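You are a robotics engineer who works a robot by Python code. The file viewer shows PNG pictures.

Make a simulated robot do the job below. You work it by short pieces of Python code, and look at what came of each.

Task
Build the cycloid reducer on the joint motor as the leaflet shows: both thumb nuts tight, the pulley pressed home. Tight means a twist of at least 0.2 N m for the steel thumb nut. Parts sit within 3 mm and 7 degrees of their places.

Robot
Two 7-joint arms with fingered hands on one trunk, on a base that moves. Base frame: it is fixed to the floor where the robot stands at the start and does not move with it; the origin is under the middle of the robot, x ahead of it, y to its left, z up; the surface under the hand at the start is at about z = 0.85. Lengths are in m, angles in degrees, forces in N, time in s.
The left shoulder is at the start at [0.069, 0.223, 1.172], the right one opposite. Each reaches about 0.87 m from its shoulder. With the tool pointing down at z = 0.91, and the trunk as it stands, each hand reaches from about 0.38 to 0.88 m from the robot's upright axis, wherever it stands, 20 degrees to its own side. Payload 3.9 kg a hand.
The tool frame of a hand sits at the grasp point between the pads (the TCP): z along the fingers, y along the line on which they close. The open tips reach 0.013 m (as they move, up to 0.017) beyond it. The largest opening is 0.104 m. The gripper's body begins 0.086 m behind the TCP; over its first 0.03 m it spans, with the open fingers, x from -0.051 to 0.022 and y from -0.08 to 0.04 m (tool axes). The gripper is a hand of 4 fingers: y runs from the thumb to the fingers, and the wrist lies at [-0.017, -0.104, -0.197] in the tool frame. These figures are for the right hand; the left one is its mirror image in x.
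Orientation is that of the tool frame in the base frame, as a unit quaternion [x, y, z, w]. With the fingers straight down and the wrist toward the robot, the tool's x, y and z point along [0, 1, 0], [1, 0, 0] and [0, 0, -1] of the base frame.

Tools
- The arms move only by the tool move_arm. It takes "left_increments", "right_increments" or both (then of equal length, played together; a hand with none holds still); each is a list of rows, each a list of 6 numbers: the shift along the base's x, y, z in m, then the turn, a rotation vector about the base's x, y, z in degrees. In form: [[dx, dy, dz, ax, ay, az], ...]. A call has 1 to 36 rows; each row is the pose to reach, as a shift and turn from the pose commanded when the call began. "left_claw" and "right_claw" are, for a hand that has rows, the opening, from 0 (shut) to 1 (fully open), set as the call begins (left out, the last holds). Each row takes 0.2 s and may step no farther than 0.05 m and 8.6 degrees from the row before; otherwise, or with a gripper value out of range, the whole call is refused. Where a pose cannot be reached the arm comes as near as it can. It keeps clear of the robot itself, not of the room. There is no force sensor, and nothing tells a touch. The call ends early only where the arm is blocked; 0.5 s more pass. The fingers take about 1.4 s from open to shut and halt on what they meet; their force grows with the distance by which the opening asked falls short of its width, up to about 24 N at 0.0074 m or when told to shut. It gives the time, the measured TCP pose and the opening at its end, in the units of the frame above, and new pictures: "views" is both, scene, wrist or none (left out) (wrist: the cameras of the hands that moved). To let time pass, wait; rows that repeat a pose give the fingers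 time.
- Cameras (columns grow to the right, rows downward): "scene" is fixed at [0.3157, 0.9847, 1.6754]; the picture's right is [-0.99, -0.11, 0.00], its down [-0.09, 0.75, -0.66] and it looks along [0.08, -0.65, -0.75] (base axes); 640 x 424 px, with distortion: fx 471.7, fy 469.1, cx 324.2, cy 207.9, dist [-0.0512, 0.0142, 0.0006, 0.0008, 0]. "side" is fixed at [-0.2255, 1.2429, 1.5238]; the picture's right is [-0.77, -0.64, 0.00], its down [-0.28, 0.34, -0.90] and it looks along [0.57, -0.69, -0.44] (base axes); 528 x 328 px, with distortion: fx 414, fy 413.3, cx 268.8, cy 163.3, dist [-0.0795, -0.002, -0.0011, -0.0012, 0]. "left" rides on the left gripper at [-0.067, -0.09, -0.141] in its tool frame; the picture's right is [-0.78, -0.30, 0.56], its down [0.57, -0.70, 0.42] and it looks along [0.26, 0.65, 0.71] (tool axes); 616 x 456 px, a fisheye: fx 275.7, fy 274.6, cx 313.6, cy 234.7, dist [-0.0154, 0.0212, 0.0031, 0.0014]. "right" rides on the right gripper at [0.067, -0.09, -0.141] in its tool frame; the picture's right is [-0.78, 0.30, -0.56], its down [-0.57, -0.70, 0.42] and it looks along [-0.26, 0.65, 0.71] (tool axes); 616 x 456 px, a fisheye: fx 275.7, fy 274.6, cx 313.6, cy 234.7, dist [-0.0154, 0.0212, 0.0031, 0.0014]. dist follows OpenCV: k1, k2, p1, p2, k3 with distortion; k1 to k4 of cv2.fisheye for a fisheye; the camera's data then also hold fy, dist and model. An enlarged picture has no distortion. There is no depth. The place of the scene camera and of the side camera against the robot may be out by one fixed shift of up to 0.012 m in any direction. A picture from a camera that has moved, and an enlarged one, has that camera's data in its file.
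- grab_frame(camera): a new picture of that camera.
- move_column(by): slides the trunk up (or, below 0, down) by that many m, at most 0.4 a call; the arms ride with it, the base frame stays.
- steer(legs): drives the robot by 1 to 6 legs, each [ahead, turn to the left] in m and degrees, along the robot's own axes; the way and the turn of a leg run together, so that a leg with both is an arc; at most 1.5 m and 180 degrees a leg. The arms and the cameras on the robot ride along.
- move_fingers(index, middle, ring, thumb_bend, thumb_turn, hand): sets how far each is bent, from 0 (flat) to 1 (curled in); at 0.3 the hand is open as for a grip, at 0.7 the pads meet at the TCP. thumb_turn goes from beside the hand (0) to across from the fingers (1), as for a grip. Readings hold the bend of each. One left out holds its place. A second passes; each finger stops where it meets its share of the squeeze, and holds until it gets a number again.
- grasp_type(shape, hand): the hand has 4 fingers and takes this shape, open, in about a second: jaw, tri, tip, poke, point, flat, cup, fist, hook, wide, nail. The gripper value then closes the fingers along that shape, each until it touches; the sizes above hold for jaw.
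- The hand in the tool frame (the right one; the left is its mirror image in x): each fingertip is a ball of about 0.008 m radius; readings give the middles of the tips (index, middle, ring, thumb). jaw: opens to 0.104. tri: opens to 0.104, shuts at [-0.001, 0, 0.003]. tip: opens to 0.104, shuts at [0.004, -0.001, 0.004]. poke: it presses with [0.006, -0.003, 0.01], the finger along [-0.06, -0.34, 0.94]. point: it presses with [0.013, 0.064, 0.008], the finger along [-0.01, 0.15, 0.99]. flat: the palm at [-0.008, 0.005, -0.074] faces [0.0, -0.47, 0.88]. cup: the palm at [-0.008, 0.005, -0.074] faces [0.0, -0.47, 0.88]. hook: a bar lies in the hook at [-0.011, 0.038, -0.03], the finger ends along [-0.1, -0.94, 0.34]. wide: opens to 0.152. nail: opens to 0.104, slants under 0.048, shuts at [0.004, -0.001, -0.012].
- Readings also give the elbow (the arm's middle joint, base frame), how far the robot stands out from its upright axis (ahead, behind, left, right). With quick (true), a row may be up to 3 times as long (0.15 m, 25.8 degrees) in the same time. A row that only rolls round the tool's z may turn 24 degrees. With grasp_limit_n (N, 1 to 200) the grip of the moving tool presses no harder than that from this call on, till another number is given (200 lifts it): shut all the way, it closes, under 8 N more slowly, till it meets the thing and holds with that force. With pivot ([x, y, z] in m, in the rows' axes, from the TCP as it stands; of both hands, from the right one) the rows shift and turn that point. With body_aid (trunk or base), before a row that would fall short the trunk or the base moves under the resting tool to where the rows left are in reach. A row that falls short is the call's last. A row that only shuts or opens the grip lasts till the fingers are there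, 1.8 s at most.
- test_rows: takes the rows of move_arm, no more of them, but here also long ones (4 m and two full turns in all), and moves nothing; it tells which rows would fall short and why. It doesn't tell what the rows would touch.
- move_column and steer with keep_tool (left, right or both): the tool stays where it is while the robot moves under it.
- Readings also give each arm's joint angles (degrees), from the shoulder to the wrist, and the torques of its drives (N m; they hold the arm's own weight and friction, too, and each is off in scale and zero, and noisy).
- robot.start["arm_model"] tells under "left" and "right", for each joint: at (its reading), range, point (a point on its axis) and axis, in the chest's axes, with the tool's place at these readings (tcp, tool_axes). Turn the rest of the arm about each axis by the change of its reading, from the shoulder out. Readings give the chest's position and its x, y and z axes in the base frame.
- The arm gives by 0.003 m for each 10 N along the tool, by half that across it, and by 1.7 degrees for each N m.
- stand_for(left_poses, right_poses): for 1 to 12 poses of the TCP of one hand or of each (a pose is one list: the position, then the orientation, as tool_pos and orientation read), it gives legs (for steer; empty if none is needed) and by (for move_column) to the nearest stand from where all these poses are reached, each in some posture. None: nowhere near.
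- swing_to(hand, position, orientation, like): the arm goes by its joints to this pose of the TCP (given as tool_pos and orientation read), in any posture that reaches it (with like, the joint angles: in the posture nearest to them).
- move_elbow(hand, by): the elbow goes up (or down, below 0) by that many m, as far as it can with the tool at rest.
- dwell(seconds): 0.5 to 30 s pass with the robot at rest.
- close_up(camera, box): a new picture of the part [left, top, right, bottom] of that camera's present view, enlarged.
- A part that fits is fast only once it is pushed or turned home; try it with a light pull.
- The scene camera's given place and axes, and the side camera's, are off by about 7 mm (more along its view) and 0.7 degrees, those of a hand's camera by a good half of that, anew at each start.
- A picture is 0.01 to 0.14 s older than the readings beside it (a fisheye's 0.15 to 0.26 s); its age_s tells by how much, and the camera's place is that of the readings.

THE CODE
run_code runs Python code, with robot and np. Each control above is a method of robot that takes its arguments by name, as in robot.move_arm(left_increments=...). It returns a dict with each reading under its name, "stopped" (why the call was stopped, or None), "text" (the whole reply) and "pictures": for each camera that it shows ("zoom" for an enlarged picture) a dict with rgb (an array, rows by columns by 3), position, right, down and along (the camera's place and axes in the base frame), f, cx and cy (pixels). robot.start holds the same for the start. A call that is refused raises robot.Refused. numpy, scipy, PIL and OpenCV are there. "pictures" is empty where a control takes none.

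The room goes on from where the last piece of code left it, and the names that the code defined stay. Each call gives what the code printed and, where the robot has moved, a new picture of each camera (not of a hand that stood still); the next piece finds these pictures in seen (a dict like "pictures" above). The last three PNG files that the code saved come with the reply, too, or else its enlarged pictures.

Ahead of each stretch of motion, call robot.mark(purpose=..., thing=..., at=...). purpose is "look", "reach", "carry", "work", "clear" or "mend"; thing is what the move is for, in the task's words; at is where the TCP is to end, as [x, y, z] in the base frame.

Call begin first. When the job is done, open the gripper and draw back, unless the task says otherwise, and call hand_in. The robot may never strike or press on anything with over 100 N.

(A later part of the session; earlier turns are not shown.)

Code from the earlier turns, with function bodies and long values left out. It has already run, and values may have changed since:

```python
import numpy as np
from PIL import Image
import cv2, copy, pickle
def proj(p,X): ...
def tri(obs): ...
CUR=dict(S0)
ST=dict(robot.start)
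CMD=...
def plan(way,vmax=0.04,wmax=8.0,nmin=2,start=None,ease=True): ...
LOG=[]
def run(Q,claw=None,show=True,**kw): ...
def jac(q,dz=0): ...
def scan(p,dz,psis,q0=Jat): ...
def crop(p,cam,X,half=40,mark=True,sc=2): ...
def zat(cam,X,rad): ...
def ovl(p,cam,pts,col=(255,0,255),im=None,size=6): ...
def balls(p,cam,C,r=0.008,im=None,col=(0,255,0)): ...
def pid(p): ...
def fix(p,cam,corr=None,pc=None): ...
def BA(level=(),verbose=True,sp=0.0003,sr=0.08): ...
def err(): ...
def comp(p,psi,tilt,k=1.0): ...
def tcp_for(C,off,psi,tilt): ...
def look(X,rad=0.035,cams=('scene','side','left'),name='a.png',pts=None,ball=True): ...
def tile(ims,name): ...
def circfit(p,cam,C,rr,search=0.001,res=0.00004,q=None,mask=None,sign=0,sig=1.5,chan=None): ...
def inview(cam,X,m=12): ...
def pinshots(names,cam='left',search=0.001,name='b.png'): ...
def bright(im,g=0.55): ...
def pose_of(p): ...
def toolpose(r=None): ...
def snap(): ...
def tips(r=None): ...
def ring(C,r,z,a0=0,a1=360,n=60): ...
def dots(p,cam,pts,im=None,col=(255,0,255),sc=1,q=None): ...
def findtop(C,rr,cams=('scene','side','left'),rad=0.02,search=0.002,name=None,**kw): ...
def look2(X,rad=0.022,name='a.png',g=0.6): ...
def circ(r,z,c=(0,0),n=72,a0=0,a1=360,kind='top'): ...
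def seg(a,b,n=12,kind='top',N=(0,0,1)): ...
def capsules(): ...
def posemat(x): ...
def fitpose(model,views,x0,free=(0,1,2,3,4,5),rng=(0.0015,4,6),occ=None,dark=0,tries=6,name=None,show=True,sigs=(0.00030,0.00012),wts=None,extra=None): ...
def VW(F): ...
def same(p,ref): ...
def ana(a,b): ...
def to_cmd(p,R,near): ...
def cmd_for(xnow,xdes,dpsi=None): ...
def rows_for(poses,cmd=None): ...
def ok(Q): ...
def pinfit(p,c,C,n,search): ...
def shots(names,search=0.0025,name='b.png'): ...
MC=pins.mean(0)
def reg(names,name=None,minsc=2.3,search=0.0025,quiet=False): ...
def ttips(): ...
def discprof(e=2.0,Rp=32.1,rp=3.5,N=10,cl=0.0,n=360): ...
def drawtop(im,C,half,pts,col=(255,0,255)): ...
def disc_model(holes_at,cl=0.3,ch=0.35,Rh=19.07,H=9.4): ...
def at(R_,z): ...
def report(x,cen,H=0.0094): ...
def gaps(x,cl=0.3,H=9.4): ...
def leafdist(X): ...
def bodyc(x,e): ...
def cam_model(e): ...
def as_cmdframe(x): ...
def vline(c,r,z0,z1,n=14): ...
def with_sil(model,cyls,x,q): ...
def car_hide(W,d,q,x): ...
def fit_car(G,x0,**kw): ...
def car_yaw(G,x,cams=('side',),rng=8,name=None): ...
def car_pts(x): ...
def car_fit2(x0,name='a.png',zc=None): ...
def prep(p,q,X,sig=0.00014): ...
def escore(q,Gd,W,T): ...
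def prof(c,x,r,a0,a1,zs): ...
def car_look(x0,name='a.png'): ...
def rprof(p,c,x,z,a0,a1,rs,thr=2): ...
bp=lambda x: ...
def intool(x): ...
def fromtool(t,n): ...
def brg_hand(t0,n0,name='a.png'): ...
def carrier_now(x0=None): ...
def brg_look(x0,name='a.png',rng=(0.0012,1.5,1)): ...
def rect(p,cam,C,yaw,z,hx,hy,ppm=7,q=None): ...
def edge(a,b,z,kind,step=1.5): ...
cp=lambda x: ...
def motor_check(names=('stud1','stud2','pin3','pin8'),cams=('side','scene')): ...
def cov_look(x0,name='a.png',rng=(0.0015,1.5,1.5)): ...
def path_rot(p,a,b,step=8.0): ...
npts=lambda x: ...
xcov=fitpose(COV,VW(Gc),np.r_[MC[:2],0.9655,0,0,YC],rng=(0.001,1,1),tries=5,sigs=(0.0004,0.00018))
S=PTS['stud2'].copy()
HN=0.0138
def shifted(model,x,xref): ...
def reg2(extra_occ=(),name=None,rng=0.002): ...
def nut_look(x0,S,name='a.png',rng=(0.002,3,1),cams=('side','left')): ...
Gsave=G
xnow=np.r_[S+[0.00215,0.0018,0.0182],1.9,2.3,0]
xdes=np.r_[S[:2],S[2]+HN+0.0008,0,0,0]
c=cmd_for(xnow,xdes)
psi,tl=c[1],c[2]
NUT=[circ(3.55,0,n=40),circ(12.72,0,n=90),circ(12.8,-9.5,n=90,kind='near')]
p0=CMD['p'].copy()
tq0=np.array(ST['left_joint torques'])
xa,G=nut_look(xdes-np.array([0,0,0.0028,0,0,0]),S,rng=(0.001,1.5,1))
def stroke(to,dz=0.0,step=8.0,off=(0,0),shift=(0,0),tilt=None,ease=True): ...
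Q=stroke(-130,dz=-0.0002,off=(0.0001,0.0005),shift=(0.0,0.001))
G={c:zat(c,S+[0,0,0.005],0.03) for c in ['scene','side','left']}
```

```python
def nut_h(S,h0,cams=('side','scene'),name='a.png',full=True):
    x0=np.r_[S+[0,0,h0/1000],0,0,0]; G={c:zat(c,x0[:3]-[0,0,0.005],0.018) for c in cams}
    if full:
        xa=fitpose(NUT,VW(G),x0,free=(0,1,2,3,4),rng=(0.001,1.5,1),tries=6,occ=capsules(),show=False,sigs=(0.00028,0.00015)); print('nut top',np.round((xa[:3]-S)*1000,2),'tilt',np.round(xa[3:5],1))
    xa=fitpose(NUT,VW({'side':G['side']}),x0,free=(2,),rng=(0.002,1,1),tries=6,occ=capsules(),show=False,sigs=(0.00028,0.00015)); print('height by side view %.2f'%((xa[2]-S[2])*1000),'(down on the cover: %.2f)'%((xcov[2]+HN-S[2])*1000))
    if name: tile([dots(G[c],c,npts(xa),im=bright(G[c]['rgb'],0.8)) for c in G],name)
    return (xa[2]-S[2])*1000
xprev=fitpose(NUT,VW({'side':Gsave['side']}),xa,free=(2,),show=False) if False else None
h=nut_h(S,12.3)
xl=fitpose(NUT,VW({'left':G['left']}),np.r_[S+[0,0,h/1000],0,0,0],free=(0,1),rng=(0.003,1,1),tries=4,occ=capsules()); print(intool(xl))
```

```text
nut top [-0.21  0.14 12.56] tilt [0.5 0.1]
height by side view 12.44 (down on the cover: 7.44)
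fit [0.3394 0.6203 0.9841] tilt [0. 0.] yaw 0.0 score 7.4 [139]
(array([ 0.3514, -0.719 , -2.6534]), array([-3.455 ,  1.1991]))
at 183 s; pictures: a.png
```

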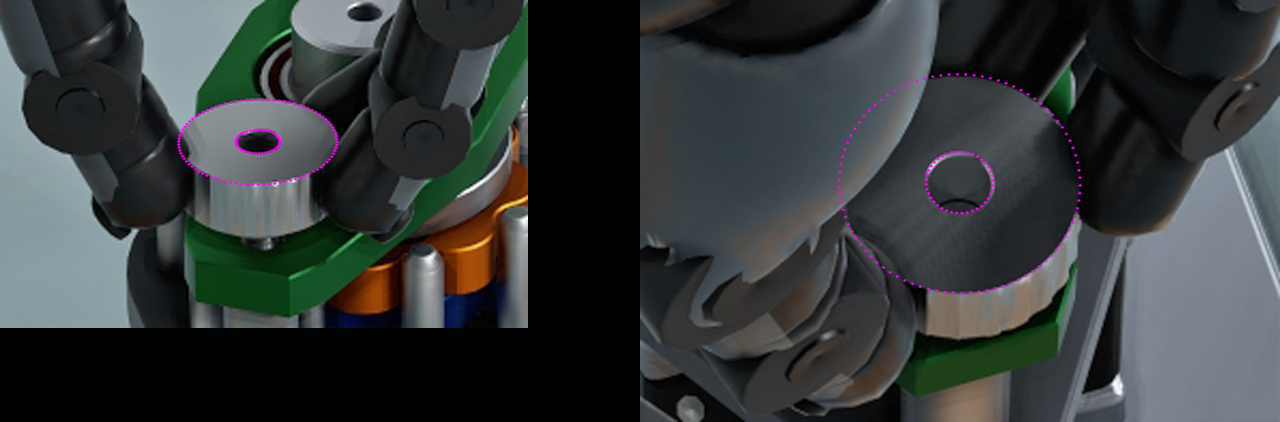

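```python
p0=CMD['p'].copy(); psi=CMD['psi']; tl=CMD['tilt'].copy(); tq0=np.array(ST['left_joint torques'])
r=run([np.r_[p0+[0,0,dz],psi,tl] for dz in (0.002,0.0036)])
snap(); print(np.array(ST['left_fingertips'])*1000, np.array(ST['left_joint torques'])-tq0)
h=nut_h(S,12.6)
```

```text
t 183.5 pos [0.3388, 0.6199, 0.9826] err mm [-0.8 -0.4 -2.4] rot err [ 0.12  0.05 -0.28] w 0.0178 stopped None
tool [0.3393 0.6205 0.9823] yaw -130.22 err mm [-0.3  0.2 -2.7] yaw -0.26 tilt [-0.18 -0.16]
[[ -8.2  16.3   3.2]
 [ 11.4  15.6   3.7]
 [ 30.2  -5.4 -63.7]
 [  0.  -17.1   2. ]] [ 2.3   1.25  1.19 -0.82 -0.69 -0.71  0.24]
nut top [-0.15  0.09 12.5 ] tilt [ 0.6 -0. ]
height by side view 12.42 (down on the cover: 7.44)
at 184 s; pictures: scene, side, a.png
```

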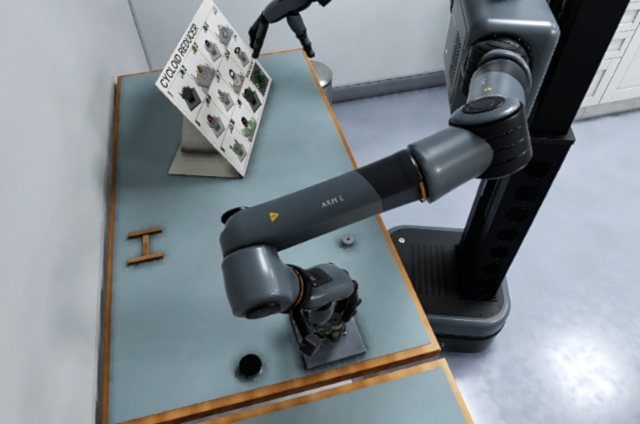

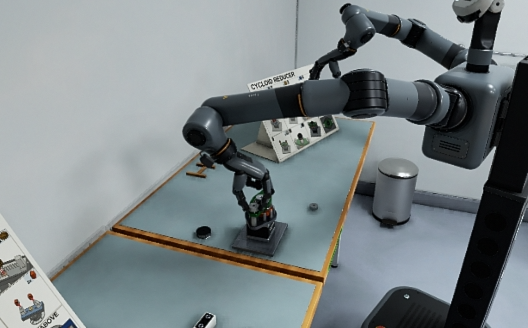

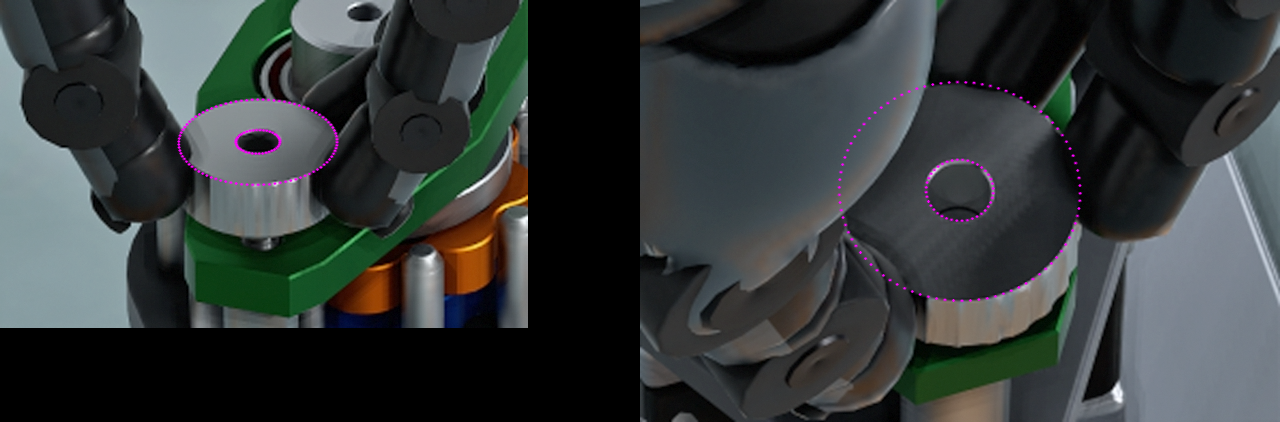

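```python
def roll(p,a,b,step,tl=(0,0),first=None):
    for n in range(2,80):
        v=np.ones(n); v[0]=0.45; v[-1]=0.4
        if n>=6: v[1]=0.8; v[-2]=0.75
        if abs(b-a)/v.sum()<=step: break
    return np.array([np.r_[p,a+(b-a)*t,tl] for t in np.cumsum(v)/v.sum()])
hold=lambda:np.r_[CMD['p'],CMD['psi'],CMD['tilt']][None]
pc=np.array([0.3398,0.6198,0.9842])
Q=np.r_[hold(),roll(pc,CMD['psi'],140,15)]
print(len(Q),np.round(Q[:,3],1)); assert ok(Q)
r=run(Q,claw=0.39)
snap(); print(np.array(ST['left_fingertips'])*1000, ST['left_joint angles'])
h=nut_h(S,12.4,name=None,full=False)
G={c:zat(c,S+[0,0,0.007],0.034) for c in ['scene','side','left']}
xl=fitpose(NUT,VW({'left':G['left']}),np.r_[S+[0,0,0.0124],0,0,0],free=(0,1),rng=(0.003,1,1),tries=4,occ=capsules()); print(intool(xl))
tile([dots(G[c],c,npts(xl),im=bright(G[c]['rgb'],0.6)) if c=='left' else bright(G[c]['rgb'],0.6) for c in G],'a.png')
```

```text
21 [-130.  -123.4 -111.7  -97.   -82.3  -67.6  -53.   -38.3  -23.6   -8.9    5.7   20.4   35.1   49.8   64.4   79.1   93.8  108.5  123.1  134.1  140. ]
21 rows: every row is in reach
t 189.3 pos [0.3395, 0.6203, 0.983] err mm [-0.3  0.5 -1.2] rot err [ 0.24 -0.52 -0.1 ] w 0.0391 stopped None
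tool [0.3381 0.6211 0.9828] yaw 140.02 err mm [-1.7  1.3 -1.4] yaw 0.02 tilt [ 0.   -0.39]
[[ -8.8  28.4   4.1]
 [ 10.7  28.3   4.7]
 [ 29.9  -6.7 -54. ]
 [ -0.4 -28.8   2.2]] [57.8, 117.3, -76.6, 112.4, 86.4, -99.2, 149.2]
height by side view 12.48 (down on the cover: 7.44)
fit [0.34   0.6206 0.9841] tilt [0. 0.] yaw 0.0 score 8.4 [169]
(array([-0.8101, -1.7867, -1.2579]), array([-0.393 , -0.0047]))
at 189 s; pictures: scene, left, side, a.png
```

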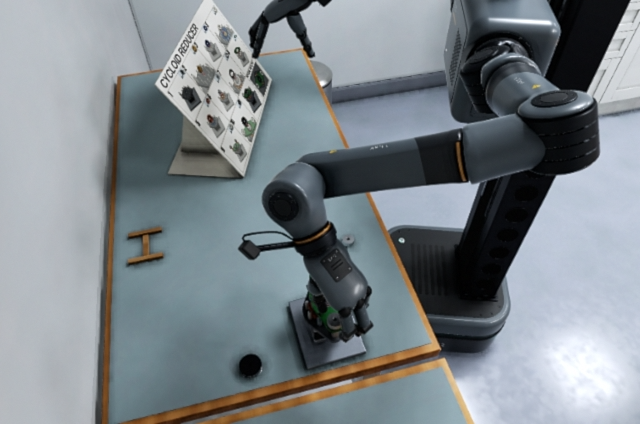

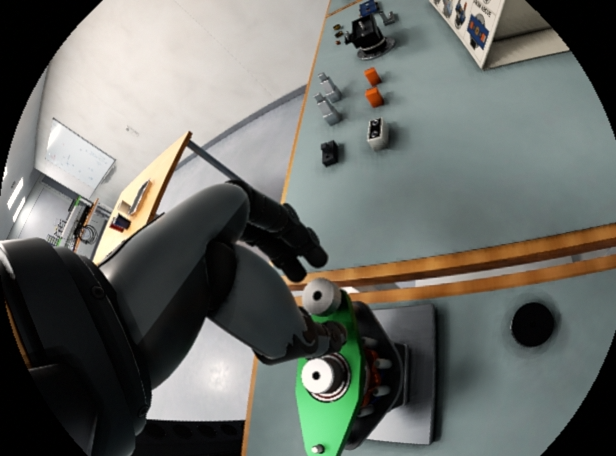

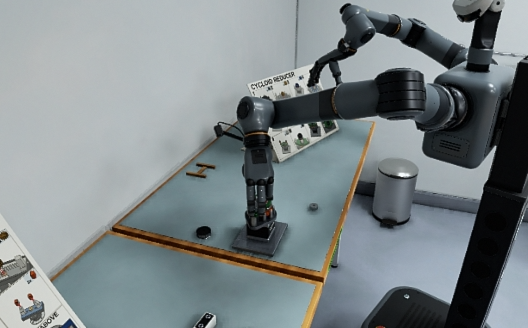

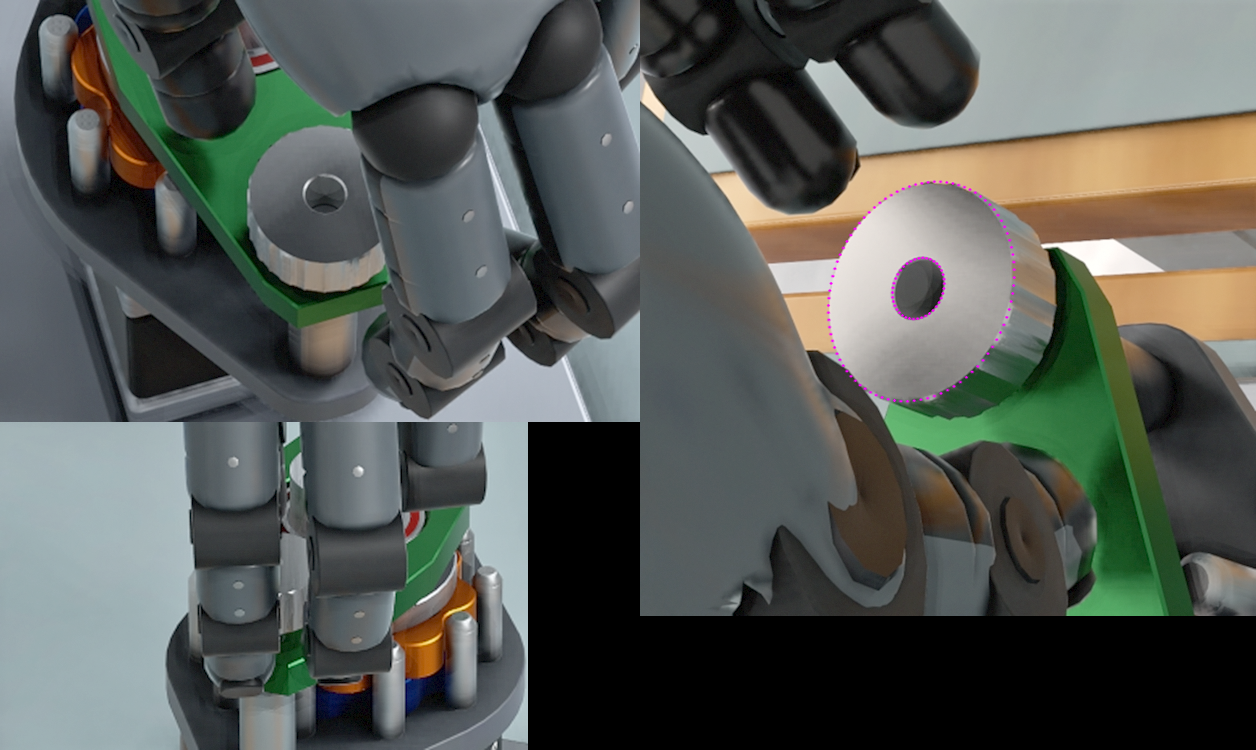

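```python
ORB=dict(c=np.array([0.3403,0.6197]),r=0.00145,a=-121.0)
def orb(ps): return ORB['c']+ORB['r']*np.array([np.cos(np.radians(ps+ORB['a'])),np.sin(np.radians(ps+ORB['a']))])
def turn(b,z1,step=15):
    a=CMD['psi']; z0=CMD['p'][2]; Q=roll(CMD['p'],a,b,step); t=(Q[:,3]-a)/(b-a)
    Q[:,:2]=[orb(s) for s in Q[:,3]]; Q[:,2]=z0+(z1-z0)*t; return Q
r=run([np.r_[orb(140),CMD['p'][2]+0.0002,140,0,0]],claw=0.0,grasp_limit_n=9)
Q=np.r_[hold(),turn(-135,CMD['p'][2]-0.0007)]
try: r=run(Q)
except robot.Refused as e: print('refused',e)
snap(); print(np.array(ST['left_fingertips'])*1000, ST['left_joint angles'])
h=nut_h(S,11.7)
```

```text
t 189.9 pos [0.3412, 0.6208, 0.984] err mm [-0.5  0.6 -0.4] rot err [ 0.15 -0.31 -0.2 ] w 0.0248 stopped None
t 194.7 pos [0.3383, 0.6212, 0.9838] err mm [-1.6  0.1  0.1] rot err [ 0.19  0.17 -0.28] w 0.0174 stopped None
tool [0.3382 0.6213 0.9831] yaw -135.31 err mm [-1.8  0.2 -0.6] yaw -0.31 tilt [-0.36 -0.32]
[[ -8.7  14.6   4.1]
 [ 10.4  16.1   3.8]
 [ 29.9  -5.3 -63.9]
 [  0.2 -18.5   2.3]] [95.1, 102.6, -115.1, 72.6, 129.6, -109.5, -153.5]
nut top [-0.15 -0.01 11.65] tilt [ 0.4 -0.8]
height by side view 11.67 (down on the cover: 7.44)
at 195 s; pictures: scene, left, side, a.png
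```

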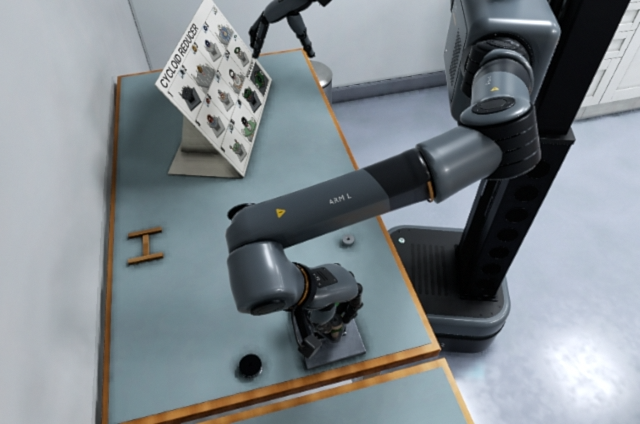

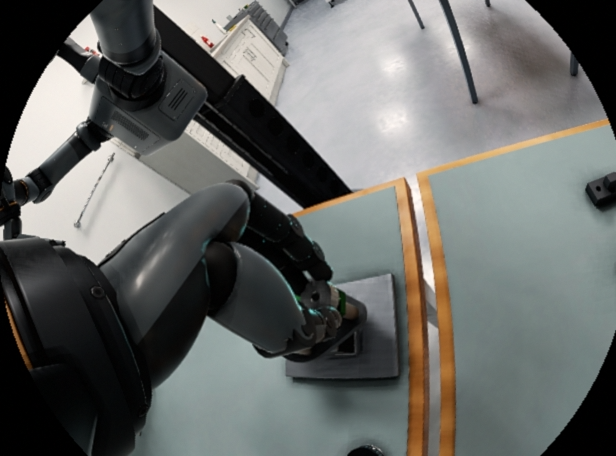

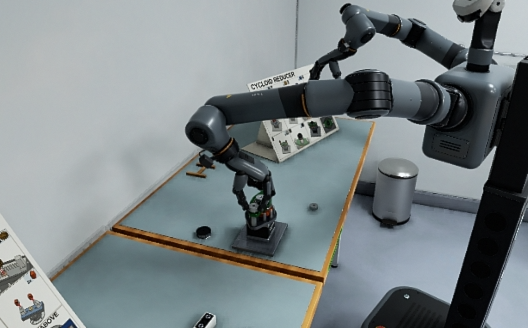

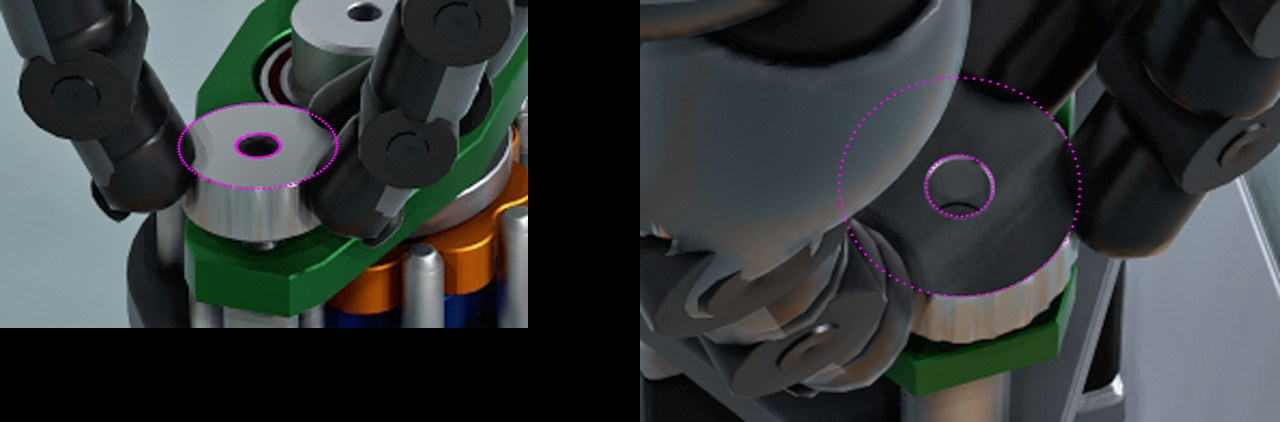

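```python
C=S+np.array([-0.022,-0.012,0.015])
Gk={c:zat(c,C,0.032) for c in ['side','scene','left']}
ims=[cv2.resize(bright(Gk[c]['rgb'],0.55),None,fx=1.2 if c=='side' else 1,fy=1.2 if c=='side' else 1,interpolation=cv2.INTER_CUBIC) for c in ['side','scene']]
Image.fromarray(bright(Gk['side']['rgb'],0.55)).resize((1056,656),Image.BICUBIC).save('a.png'); Image.fromarray(bright(Gk['scene']['rgb'],0.55)).save('b.png')
```

```text
at 195 s; pictures: a.png, b.png
```

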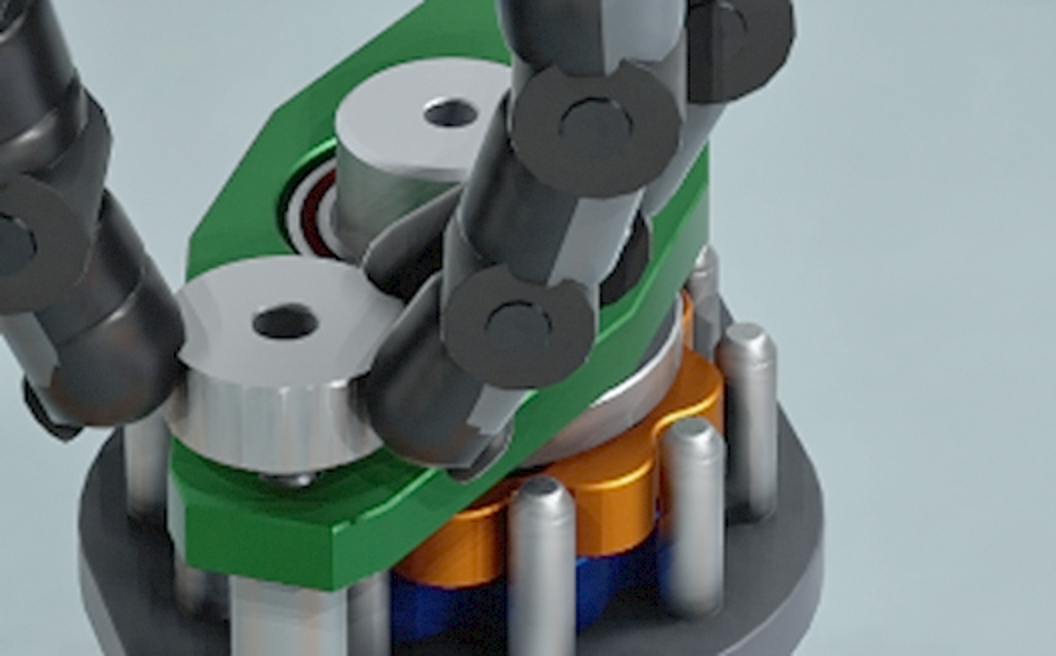

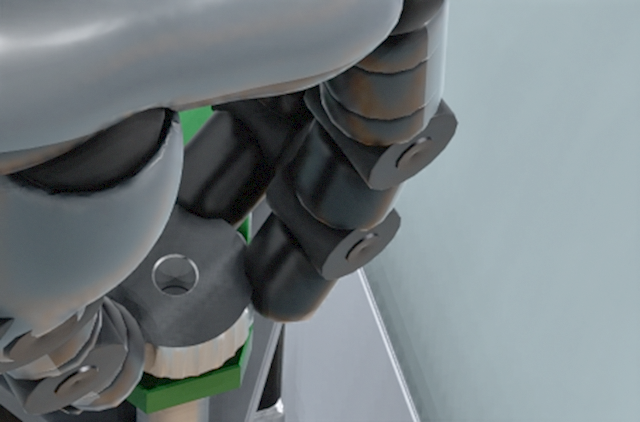

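```python
qs,qc=fix(Gk['side'],'side'),fix(Gk['scene'],'scene')
Rt=CMD['R']; top=S+[0,0,0.01167]
for nm,a,b in (('DIP',(518/2,324/2),(362,248)),('PIP',(596/2,124/2),(414,153)),('thumbIP',(0/2,238/2),(75,383))):
    X,e=tri([(qs,np.array(a)),(qc,np.array(b,float))]); print(nm,np.round((X-top)@Rt*1000,1),np.round(e*1000,2))
xl=fitpose(NUT,VW({'left':Gk['left']}),np.r_[top,0,0,0],free=(0,1),rng=(0.003,1,1),tries=4,occ=capsules()); print(intool(xl))
```

```text
DIP [-19.4  22.4 -10.7] [0.29 0.29]
PIP [-21.5  30.  -35. ] [0.29 0.29]
thumbIP [-11.3 -29.4 -18.3] [0.59 0.59]
fit [0.3401 0.6211 0.9834] tilt [0. 0.] yaw 0.0 score 7.2 [120]
(array([ 1.5103, -1.2484, -0.2919]), array([-0.3167,  0.3563]))
at 195 s; pictures: none, as the robot has not moved
```

```python
def back(b,z1,lift,when,step=18):
    """swing back with open fingers, a little higher while they pass the boss"""
    a=CMD['psi']; z0=CMD['p'][2]; Q=turn(b,z1,step); n=len(Q)
    if when=='early': Q[:,2]=np.linspace(z0+lift,z1,n)
    else: Q[:-1,2]=np.linspace(z0,z1+lift,n)[1:]
    return np.r_[hold(),Q]
def cycle(S,h,when,grip=9,a=142,b=-137,step=18,lift=0.003,up=0.0003):
    z=S[2]+h/1000+up
    r=run(back(a,z,lift,when,step),claw=0.35); assert r['stopped'] is None
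    r=run(np.r_[hold(),hold(),turn(b,z-(a-b)/360e3,step)],claw=0.0,grasp_limit_n=grip); assert r['stopped'] is None
    return r
H=[h]
for k in range(4):
    cycle(S,H[-1],'early')
    CUR['side']=robot.grab_frame(camera='side')['pictures']['side']; snap()
    H.append(nut_h(S,H[-1]-0.77,full=(k==3)))
    if abs(H[-2]-H[-1]-0.77)>0.25: break
print(H, ST['left_joint angles'])
```

```text
t 199.7 pos [0.341, 0.6198, 0.9837] err mm [-0.7 -0.4  0. ] rot err [ 0.2  -0.41 -0.05] w 0.0369 stopped None
t 204.9 pos [0.3405, 0.6211, 0.9815] err mm [ 0.5 -0.  -1.4] rot err [ 0.22 -0.35 -0.13] w 0.0189 stopped None
tool [0.3384 0.6205 0.9814] yaw -137.06 err mm [-1.6 -0.6 -1.5] yaw -0.06 tilt [ 0.21 -0.01]
height by side view 10.86 (down on the cover: 7.44)
t 210.3 pos [0.3398, 0.62, 0.9814] err mm [-1.9 -0.2 -1.5] rot err [-0.01 -0.51 -0.56] w 0.0375 stopped None
t 215.4 pos [0.3391, 0.6211, 0.9821] err mm [-0.9 -0.   0. ] rot err [ 0.26  0.01 -0.65] w 0.0186 stopped None
tool [0.3383 0.6206 0.9815] yaw -137.59 err mm [-1.7 -0.6 -0.6] yaw -0.59 tilt [-0.12 -0.18]
height by side view 10.14 (down on the cover: 7.44)
t 220.7 pos [0.3407, 0.6192, 0.9815] err mm [-1.  -1.  -0.6] rot err [ 0.1  -0.21 -0.15] w 0.0367 stopped None
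t 226.4 pos [0.3388, 0.6212, 0.981] err mm [-1.2  0.1 -0.4] rot err [ 0.14  0.32 -0.54] w 0.0187 stopped None
tool [0.3373 0.6207 0.9806] yaw -137.30 err mm [-2.7 -0.4 -0.8] yaw -0.30 tilt [-0.38 -0.29]
height by side view 9.30 (down on the cover: 7.44)
t 231.6 pos [0.3427, 0.6186, 0.9806] err mm [ 1.  -1.6 -0.7] rot err [ 0.46 -0.41 -0.3 ] w 0.036 stopped None
t 237.1 pos [0.3387, 0.6203, 0.98] err mm [-1.3 -0.8 -0.5] rot err [ 0.32 -0.14 -0.29] w 0.0195 stopped None
tool [0.338  0.621  0.9803] yaw -137.32 err mm [-2.  -0.2 -0.2] yaw -0.32 tilt [ 0.11 -0.14]
nut top [-0.11 -0.09  8.54] tilt [ 0.3 -0.7]
height by side view 8.61 (down on the cover: 7.44)
[np.float64(11.672323699011722), np.float64(10.858402476718432), np.float64(10.13948125442521), np.float64(9.296653782131958), np.float64(8.61492005983877)] [86.9, 103.2, -105.8, 73.7, 127.9, -109.9, -154.2]
at 237 s; pictures: scene, left, side, a.png
```

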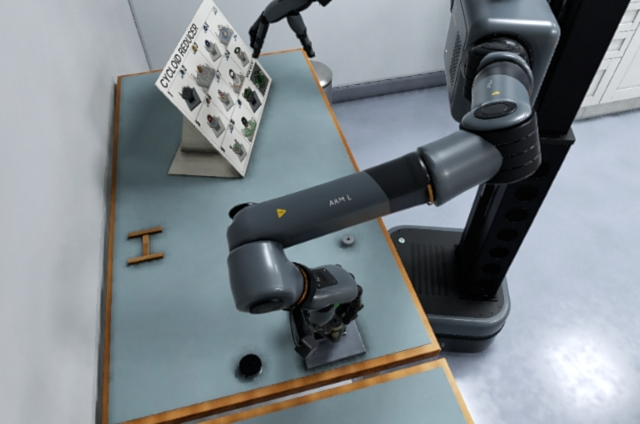

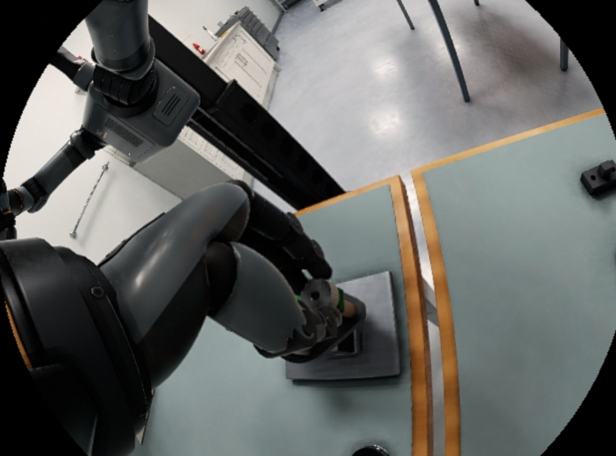

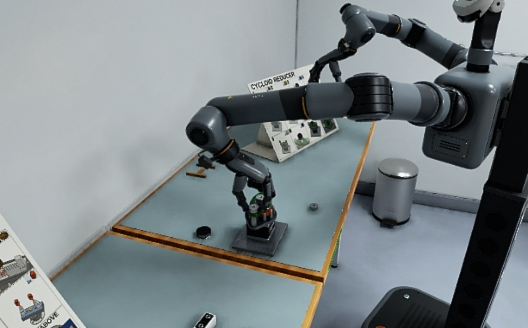

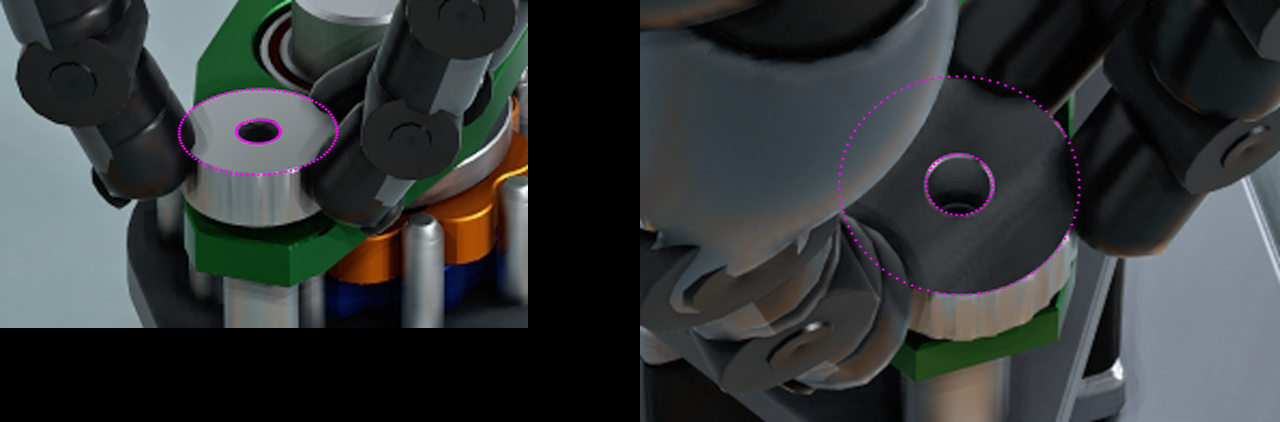

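```python
def wrench(r,ref=None):
    q=np.array(r['left_joint angles']); J=jac(q,0)[0]; t=np.array(r['left_joint torques'])-(0 if ref is None else ref)
    return np.linalg.lstsq(J.T,t,rcond=None)[0]
cycle(S,H[-1],'early',up=0.0005)
CUR['side']=robot.grab_frame(camera='side')['pictures']['side']; snap()
H.append(nut_h(S,H[-1]-0.77))
ends=[r_ for r_ in LOG if 'left_joint angles' in r_ and r_['time']>194 and r_['left_joint angles'][6]<-140]
for r_ in ends: print(round(r_['time'],1),r_['left_joint torques'],np.round(wrench(r_),2))
```

```text
t 242.5 pos [0.342, 0.6194, 0.9803] err mm [ 0.3 -0.8 -0.5] rot err [ 0.05 -0.62 -0.15] w 0.0361 stopped None
t 247.9 pos [0.3394, 0.6205, 0.9784] err mm [-0.6 -0.6 -1.6] rot err [-0.2  -0.16 -0.29] w 0.0166 stopped None
tool [0.3367 0.6198 0.9791] yaw -137.11 err mm [-3.3 -1.3 -0.9] yaw -0.11 tilt [-0.3   0.29]
nut top [-0.04 -0.07  7.77] tilt [ 0.6 -1. ]
height by side view 7.81 (down on the cover: 7.44)
194.7 [9.95, 0.7, 8.88, -4.31, -1.03, -0.36, 0.04] [ 4.26  1.53 29.46  0.69 -1.57  0.24]
204.9 [9.11, 0.79, 8.29, -3.33, -0.44, -0.58, -0.03] [ 2.62 -1.13 27.26  0.57 -1.61  0.22]
215.4 [8.86, 4.25, 8.41, -5.08, -1.35, -0.57, 0.02] [ 1.72  4.53 29.19  0.17 -1.87  0.43]
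226.4 [9.07, 1.42, 9.22, -3.83, -0.83, -0.44, 0.03] [ 0.65 -1.43 28.84  1.01 -2.33  0.22]
237.1 [9.65, 2.52, 9.26, -3.24, -0.61, -0.35, -0.01] [ 1.23 -2.92 28.93  1.2  -2.23  0.15]
247.9 [9.99, 1.61, 9.77, -3.31, -0.02, -0.05, -0.12] [ 3.72 -2.3  28.31  0.67 -2.14  0.36]
at 248 s; pictures: scene, side, a.png
```

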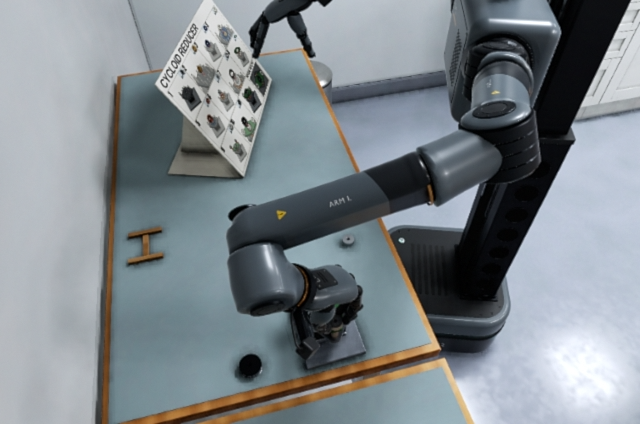

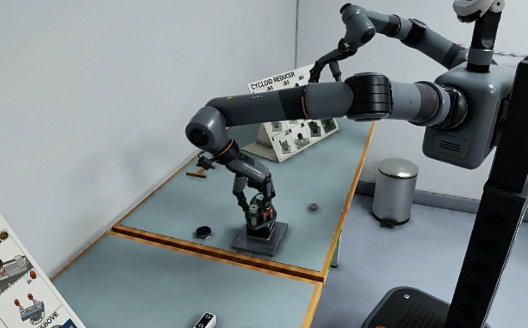

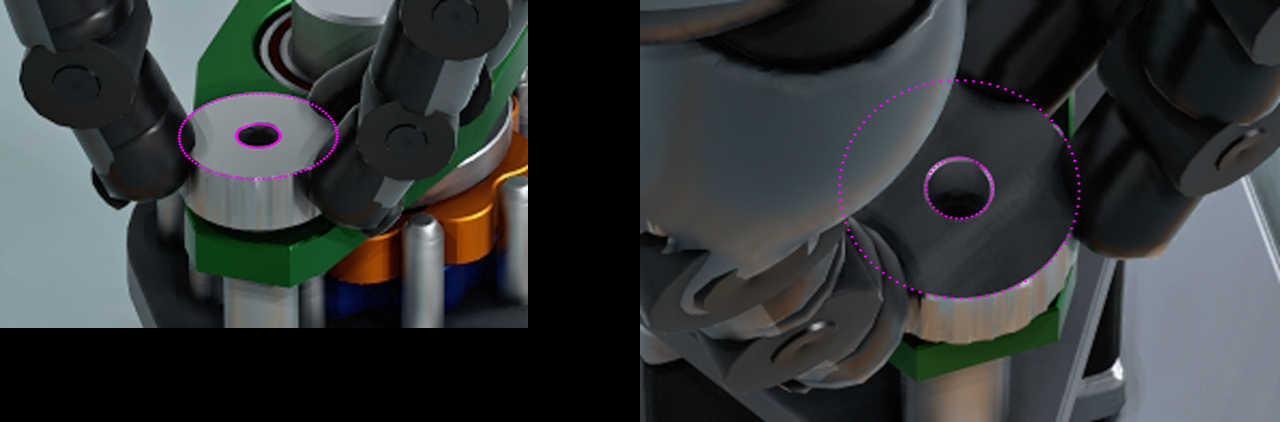

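```python
z=S[2]+H[-1]/1000+0.0005
r=run(back(142,z,0.003,'early',18),claw=0.35)
r=run(np.r_[hold(),hold(),turn(-92,z-0.0003,15)],claw=0.0,grasp_limit_n=9)
CUR['side']=robot.grab_frame(camera='side')['pictures']['side']; snap()
print(np.array(ST['left_fingertips'])*1000, np.round(wrench(r),2))
H.append(nut_h(S,7.4,cams=('side','scene','left'),full=False))
G={c:zat(c,np.r_[MC[:2],0.94],0.09) for c in ['side','scene']}
tile([dots(G[c],c,cp(xcov),im=bright(G[c]['rgb'],0.7)) for c in G],'b.png')
```

```text
t 253.2 pos [0.3429, 0.6202, 0.9802] err mm [ 1.2 -0.   0.2] rot err [ 0.31 -0.11 -0.15] w 0.0362 stopped None
t 258.6 pos [0.3403, 0.6201, 0.9793] err mm [ 1.2 -0.4 -0.4] rot err [ 0.23  0.23 -0.18] w 0.0153 stopped None
tool [0.3406 0.6208 0.9806] yaw -92.22 err mm [1.5 0.3 0.8] yaw -0.22 tilt [-0.05 -0.19]
[[ -8.1  16.1   4.3]
 [ 11.   13.3   3.3]
 [ 29.9  -4.8 -64.4]
 [  0.2 -19.    3.1]] [ 0.2   2.79 27.23  1.36 -0.3  -0.15]
height by side view 7.52 (down on the cover: 7.44)
at 259 s; pictures: scene, left, side, a.png, b.png
```

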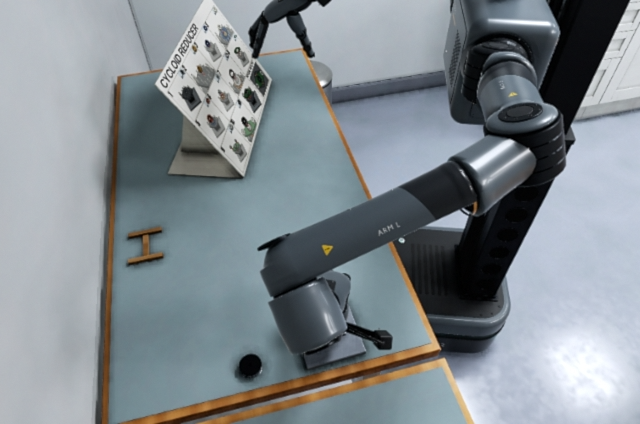

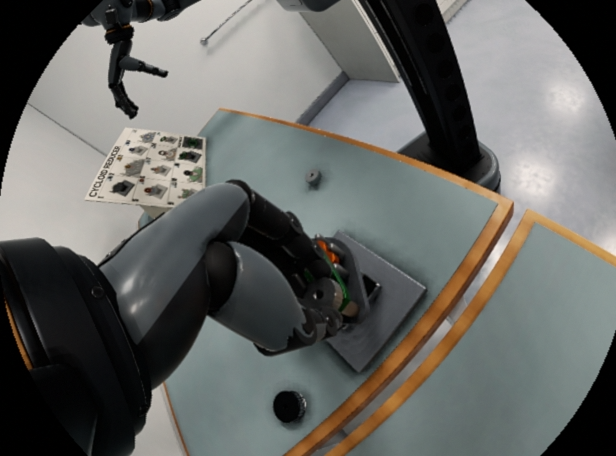

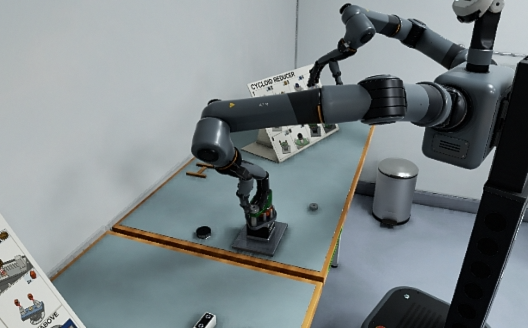

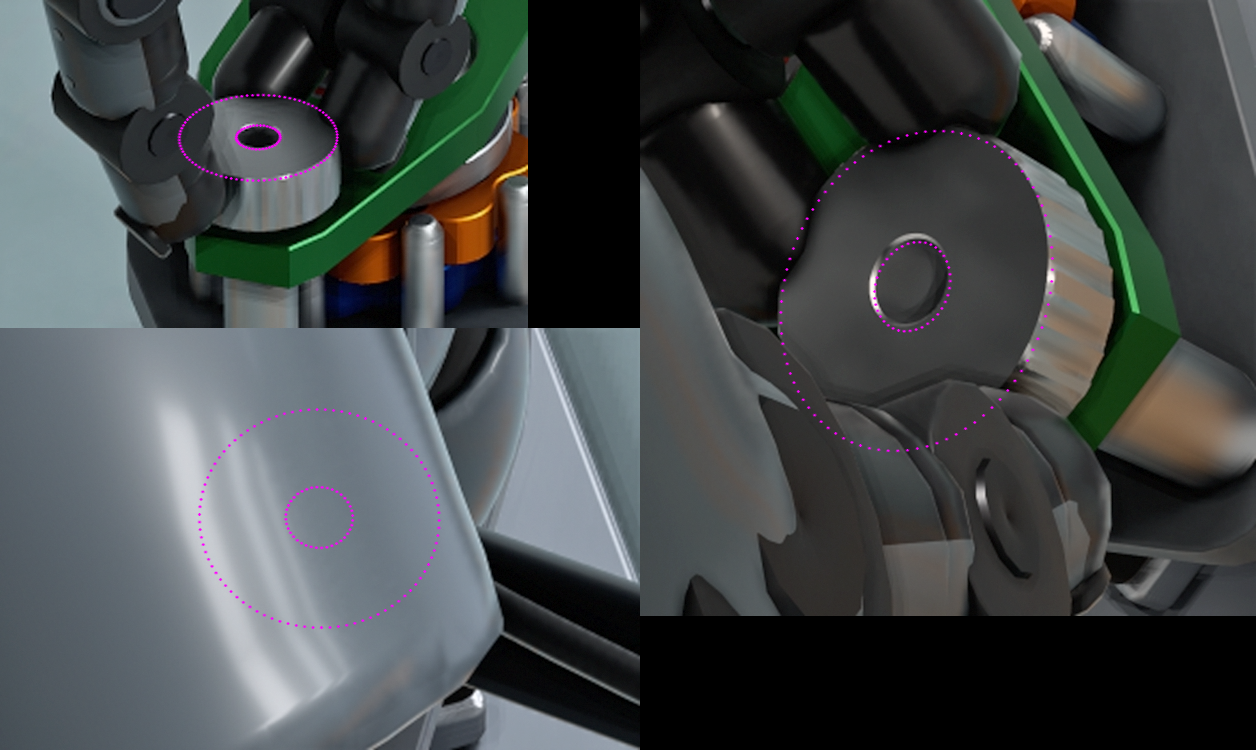

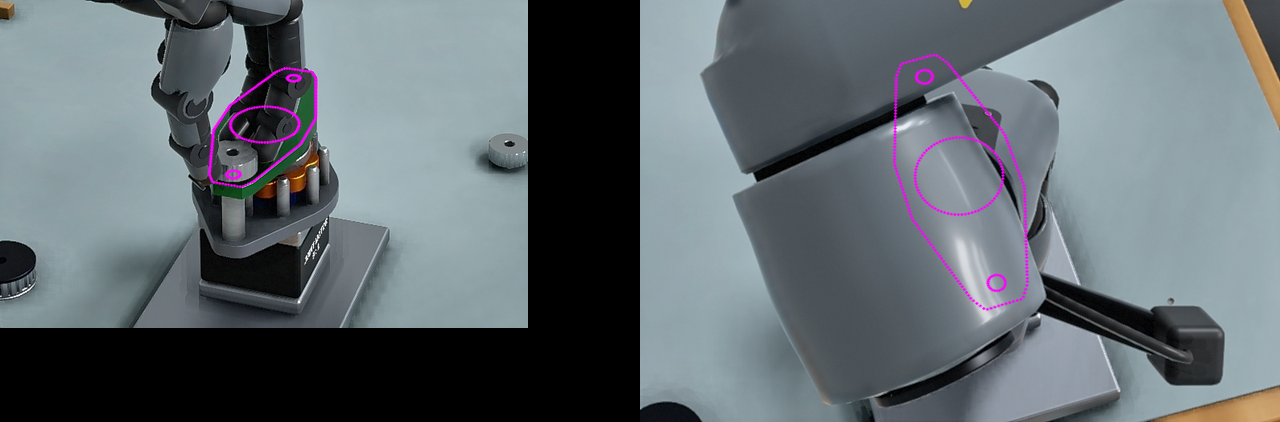

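```python
def knurl(S,h,cam='side',a0=60,a1=200):
    p=zat(cam,S+[0,0,h/1000-0.006],0.016); q=fix(p,cam)
    an=np.radians(np.arange(a0,a1,0.2)); zs=h/1000-np.linspace(-0.002,0.011,90)
    W=np.stack([S[0]+0.0128*np.cos(an)[None,:]+0*zs[:,None],S[1]+0.0128*np.sin(an)[None,:]+0*zs[:,None],S[2]+zs[:,None]+0*an[None,:]],-1)
    uv=proj(q,W.reshape(-1,3)).astype(np.float32); return cv2.remap(p['rgb'],uv[:,0].reshape(W.shape[:2]),uv[:,1].reshape(W.shape[:2]),cv2.INTER_CUBIC)
k0=knurl(S,7.5)
z=CMD['p'][2]
r=run(np.r_[hold(),hold(),hold()],claw=0.0,grasp_limit_n=24); print(np.round(wrench(r),2)); w0=r
r=run(turn(-137,z,8)); print(np.round(wrench(r),2),r['left_joint torques'])
CUR['side']=robot.grab_frame(camera='side')['pictures']['side']; snap()
print(np.array(ST['left_fingertips'])*1000)
H.append(nut_h(S,7.4))
k1=knurl(S,7.5)
Image.fromarray(np.concatenate([k0,k1],0)).save('b.png')
```

```text
t 259.4 pos [0.3398, 0.6204, 0.9788] err mm [ 0.7 -0.1 -0.9] rot err [ 0.11 -0.    0.05] w 0.0151 stopped None
[-0.16  2.64 27.52  0.9  -0.05 -0.16]
t 261.4 pos [0.3427, 0.6174, 0.9784] err mm [ 2.7 -3.7 -1.3] rot err [-0.15 -0.06 -0.03] w 0.0137 stopped None
[-2.05  7.49 28.87 -0.03 -1.42  0.14] [7.02, 5.25, 6.56, -5.58, -2.21, -1.67, 0.05]
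tool [0.3433 0.6174 0.9797] yaw -137.11 err mm [ 3.3 -3.7  0. ] yaw -0.10 tilt [-0.28  0.26]
[[ -8.5  18.8   3.7]
 [ 10.9   8.8   2.9]
 [ 29.9  -4.8 -64.4]
 [ -0.9 -17.3   3.2]]
nut top [ 0.15 -0.12  7.36] tilt [ 1.3 -1.4]
height by side view 7.54 (down on the cover: 7.44)
at 261 s; pictures: scene, left, side, a.png, b.png
```

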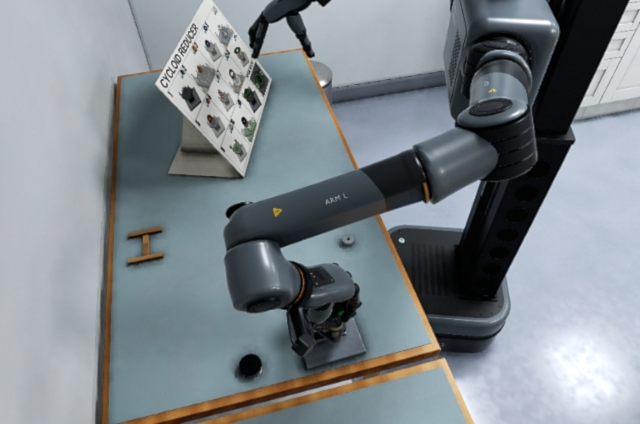

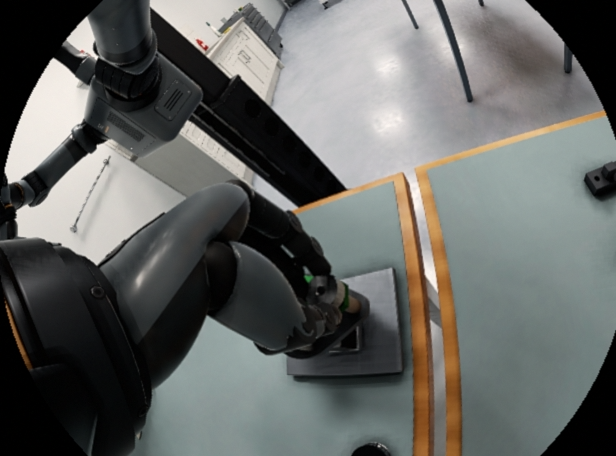

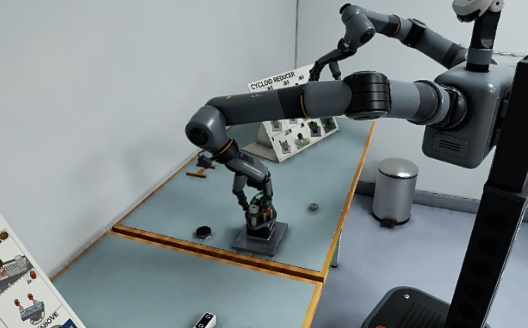

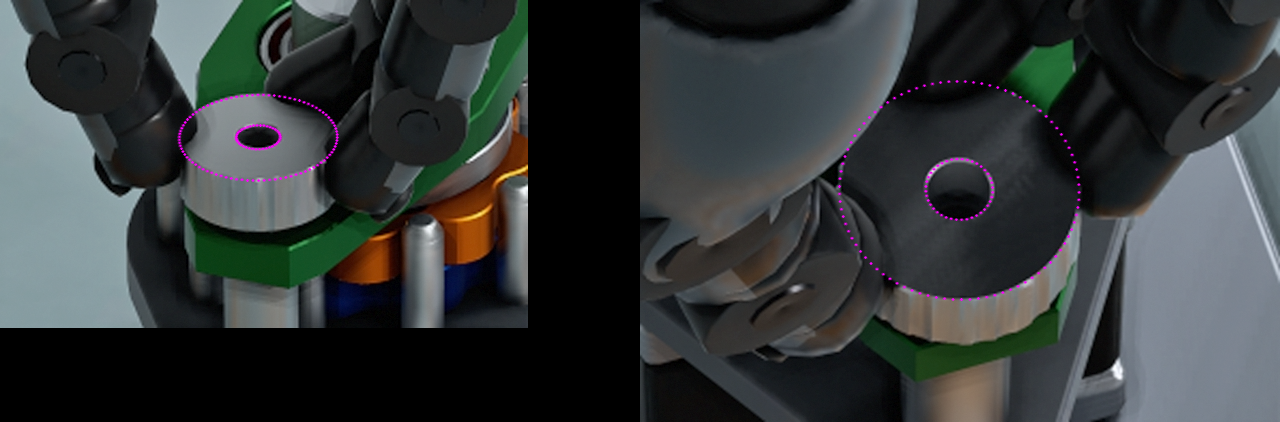

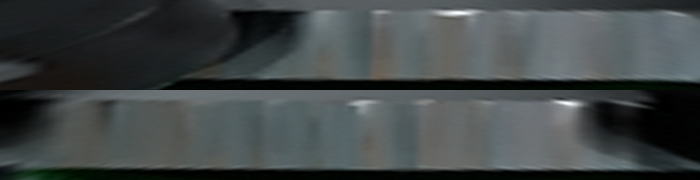

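```python
rl=r
r=run(np.r_[hold(),hold()],claw=0.35); print('released',np.round(wrench(r),2),'diff',np.round(wrench(rl)-wrench(r),2),r['left_joint torques'])
k2=knurl(S,7.5)
z=S[2]+0.0075+0.0003
r=run(turn(-104,z,12)); print('open',np.round(wrench(r),2))
r=run(hold(),claw=0.0,grasp_limit_n=200); print('shut',np.round(wrench(r),2),r['left_joint torques']); print(np.array(ST['left_fingertips'])*1000)
snap()
k3=knurl(S,7.5)
Image.fromarray(np.concatenate([k1,k2,k3],0)).save('b.png')
G={c:zat(c,S+[0,0,0.004],0.026) for c in ['side','left']}
xl=fitpose(NUT,VW({'left':G['left']}),np.r_[S+[0,0,0.0075],0,0,0],free=(0,1),rng=(0.003,1,1),tries=4,occ=capsules()); print(intool(xl))
tile([bright(G[c]['rgb'],0.6) for c in G],'a.png')
```

```text
t 263.2 pos [0.3399, 0.6203, 0.9784] err mm [-0.1 -0.8 -1.3] rot err [ 0.11 -0.05 -0.39] w 0.0369 stopped None
released [ 2.58  1.32 27.82  0.34 -1.67  0.38] diff [-4.62  6.17  1.06 -0.37  0.25 -0.24] [8.82, 2.49, 8.5, -4.09, -0.76, -0.56, 0.05]
t 264.5 pos [0.3377, 0.621, 0.979] err mm [-1.6  0.3 -0.5] rot err [ 0.41  0.53 -0.14] w 0.0369 stopped None
open [-0.36  0.51 28.25  1.52 -1.46  0.29]
t 265.8 pos [0.3373, 0.6213, 0.9785] err mm [-2.   0.6 -1. ] rot err [ 0.4   0.41 -0.25] w 0.0181 stopped None
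shut [ 2.24  2.35 28.28  0.87 -0.92  0.15] [8.09, 2.96, 8.42, -4.26, -0.28, -0.47, -0.04]
[[ -8.4  16.7   4.6]
 [ 11.2  15.1   3.6]
 [ 29.5  -6.4 -55.7]
 [  0.  -17.2   2.8]]
tool [0.3388 0.6224 0.9787] yaw -104.22 err mm [-0.5  1.6 -0.8] yaw -0.22 tilt [-0.05 -0.48]
fit [0.3401 0.6223 0.9792] tilt [0. 0.] yaw 0.0 score 6.9 [137]
(array([ 1.3189, -0.2715, -0.4823]), array([-0.4806,  0.0548]))
at 266 s; pictures: scene, left, side, b.png, a.png
```

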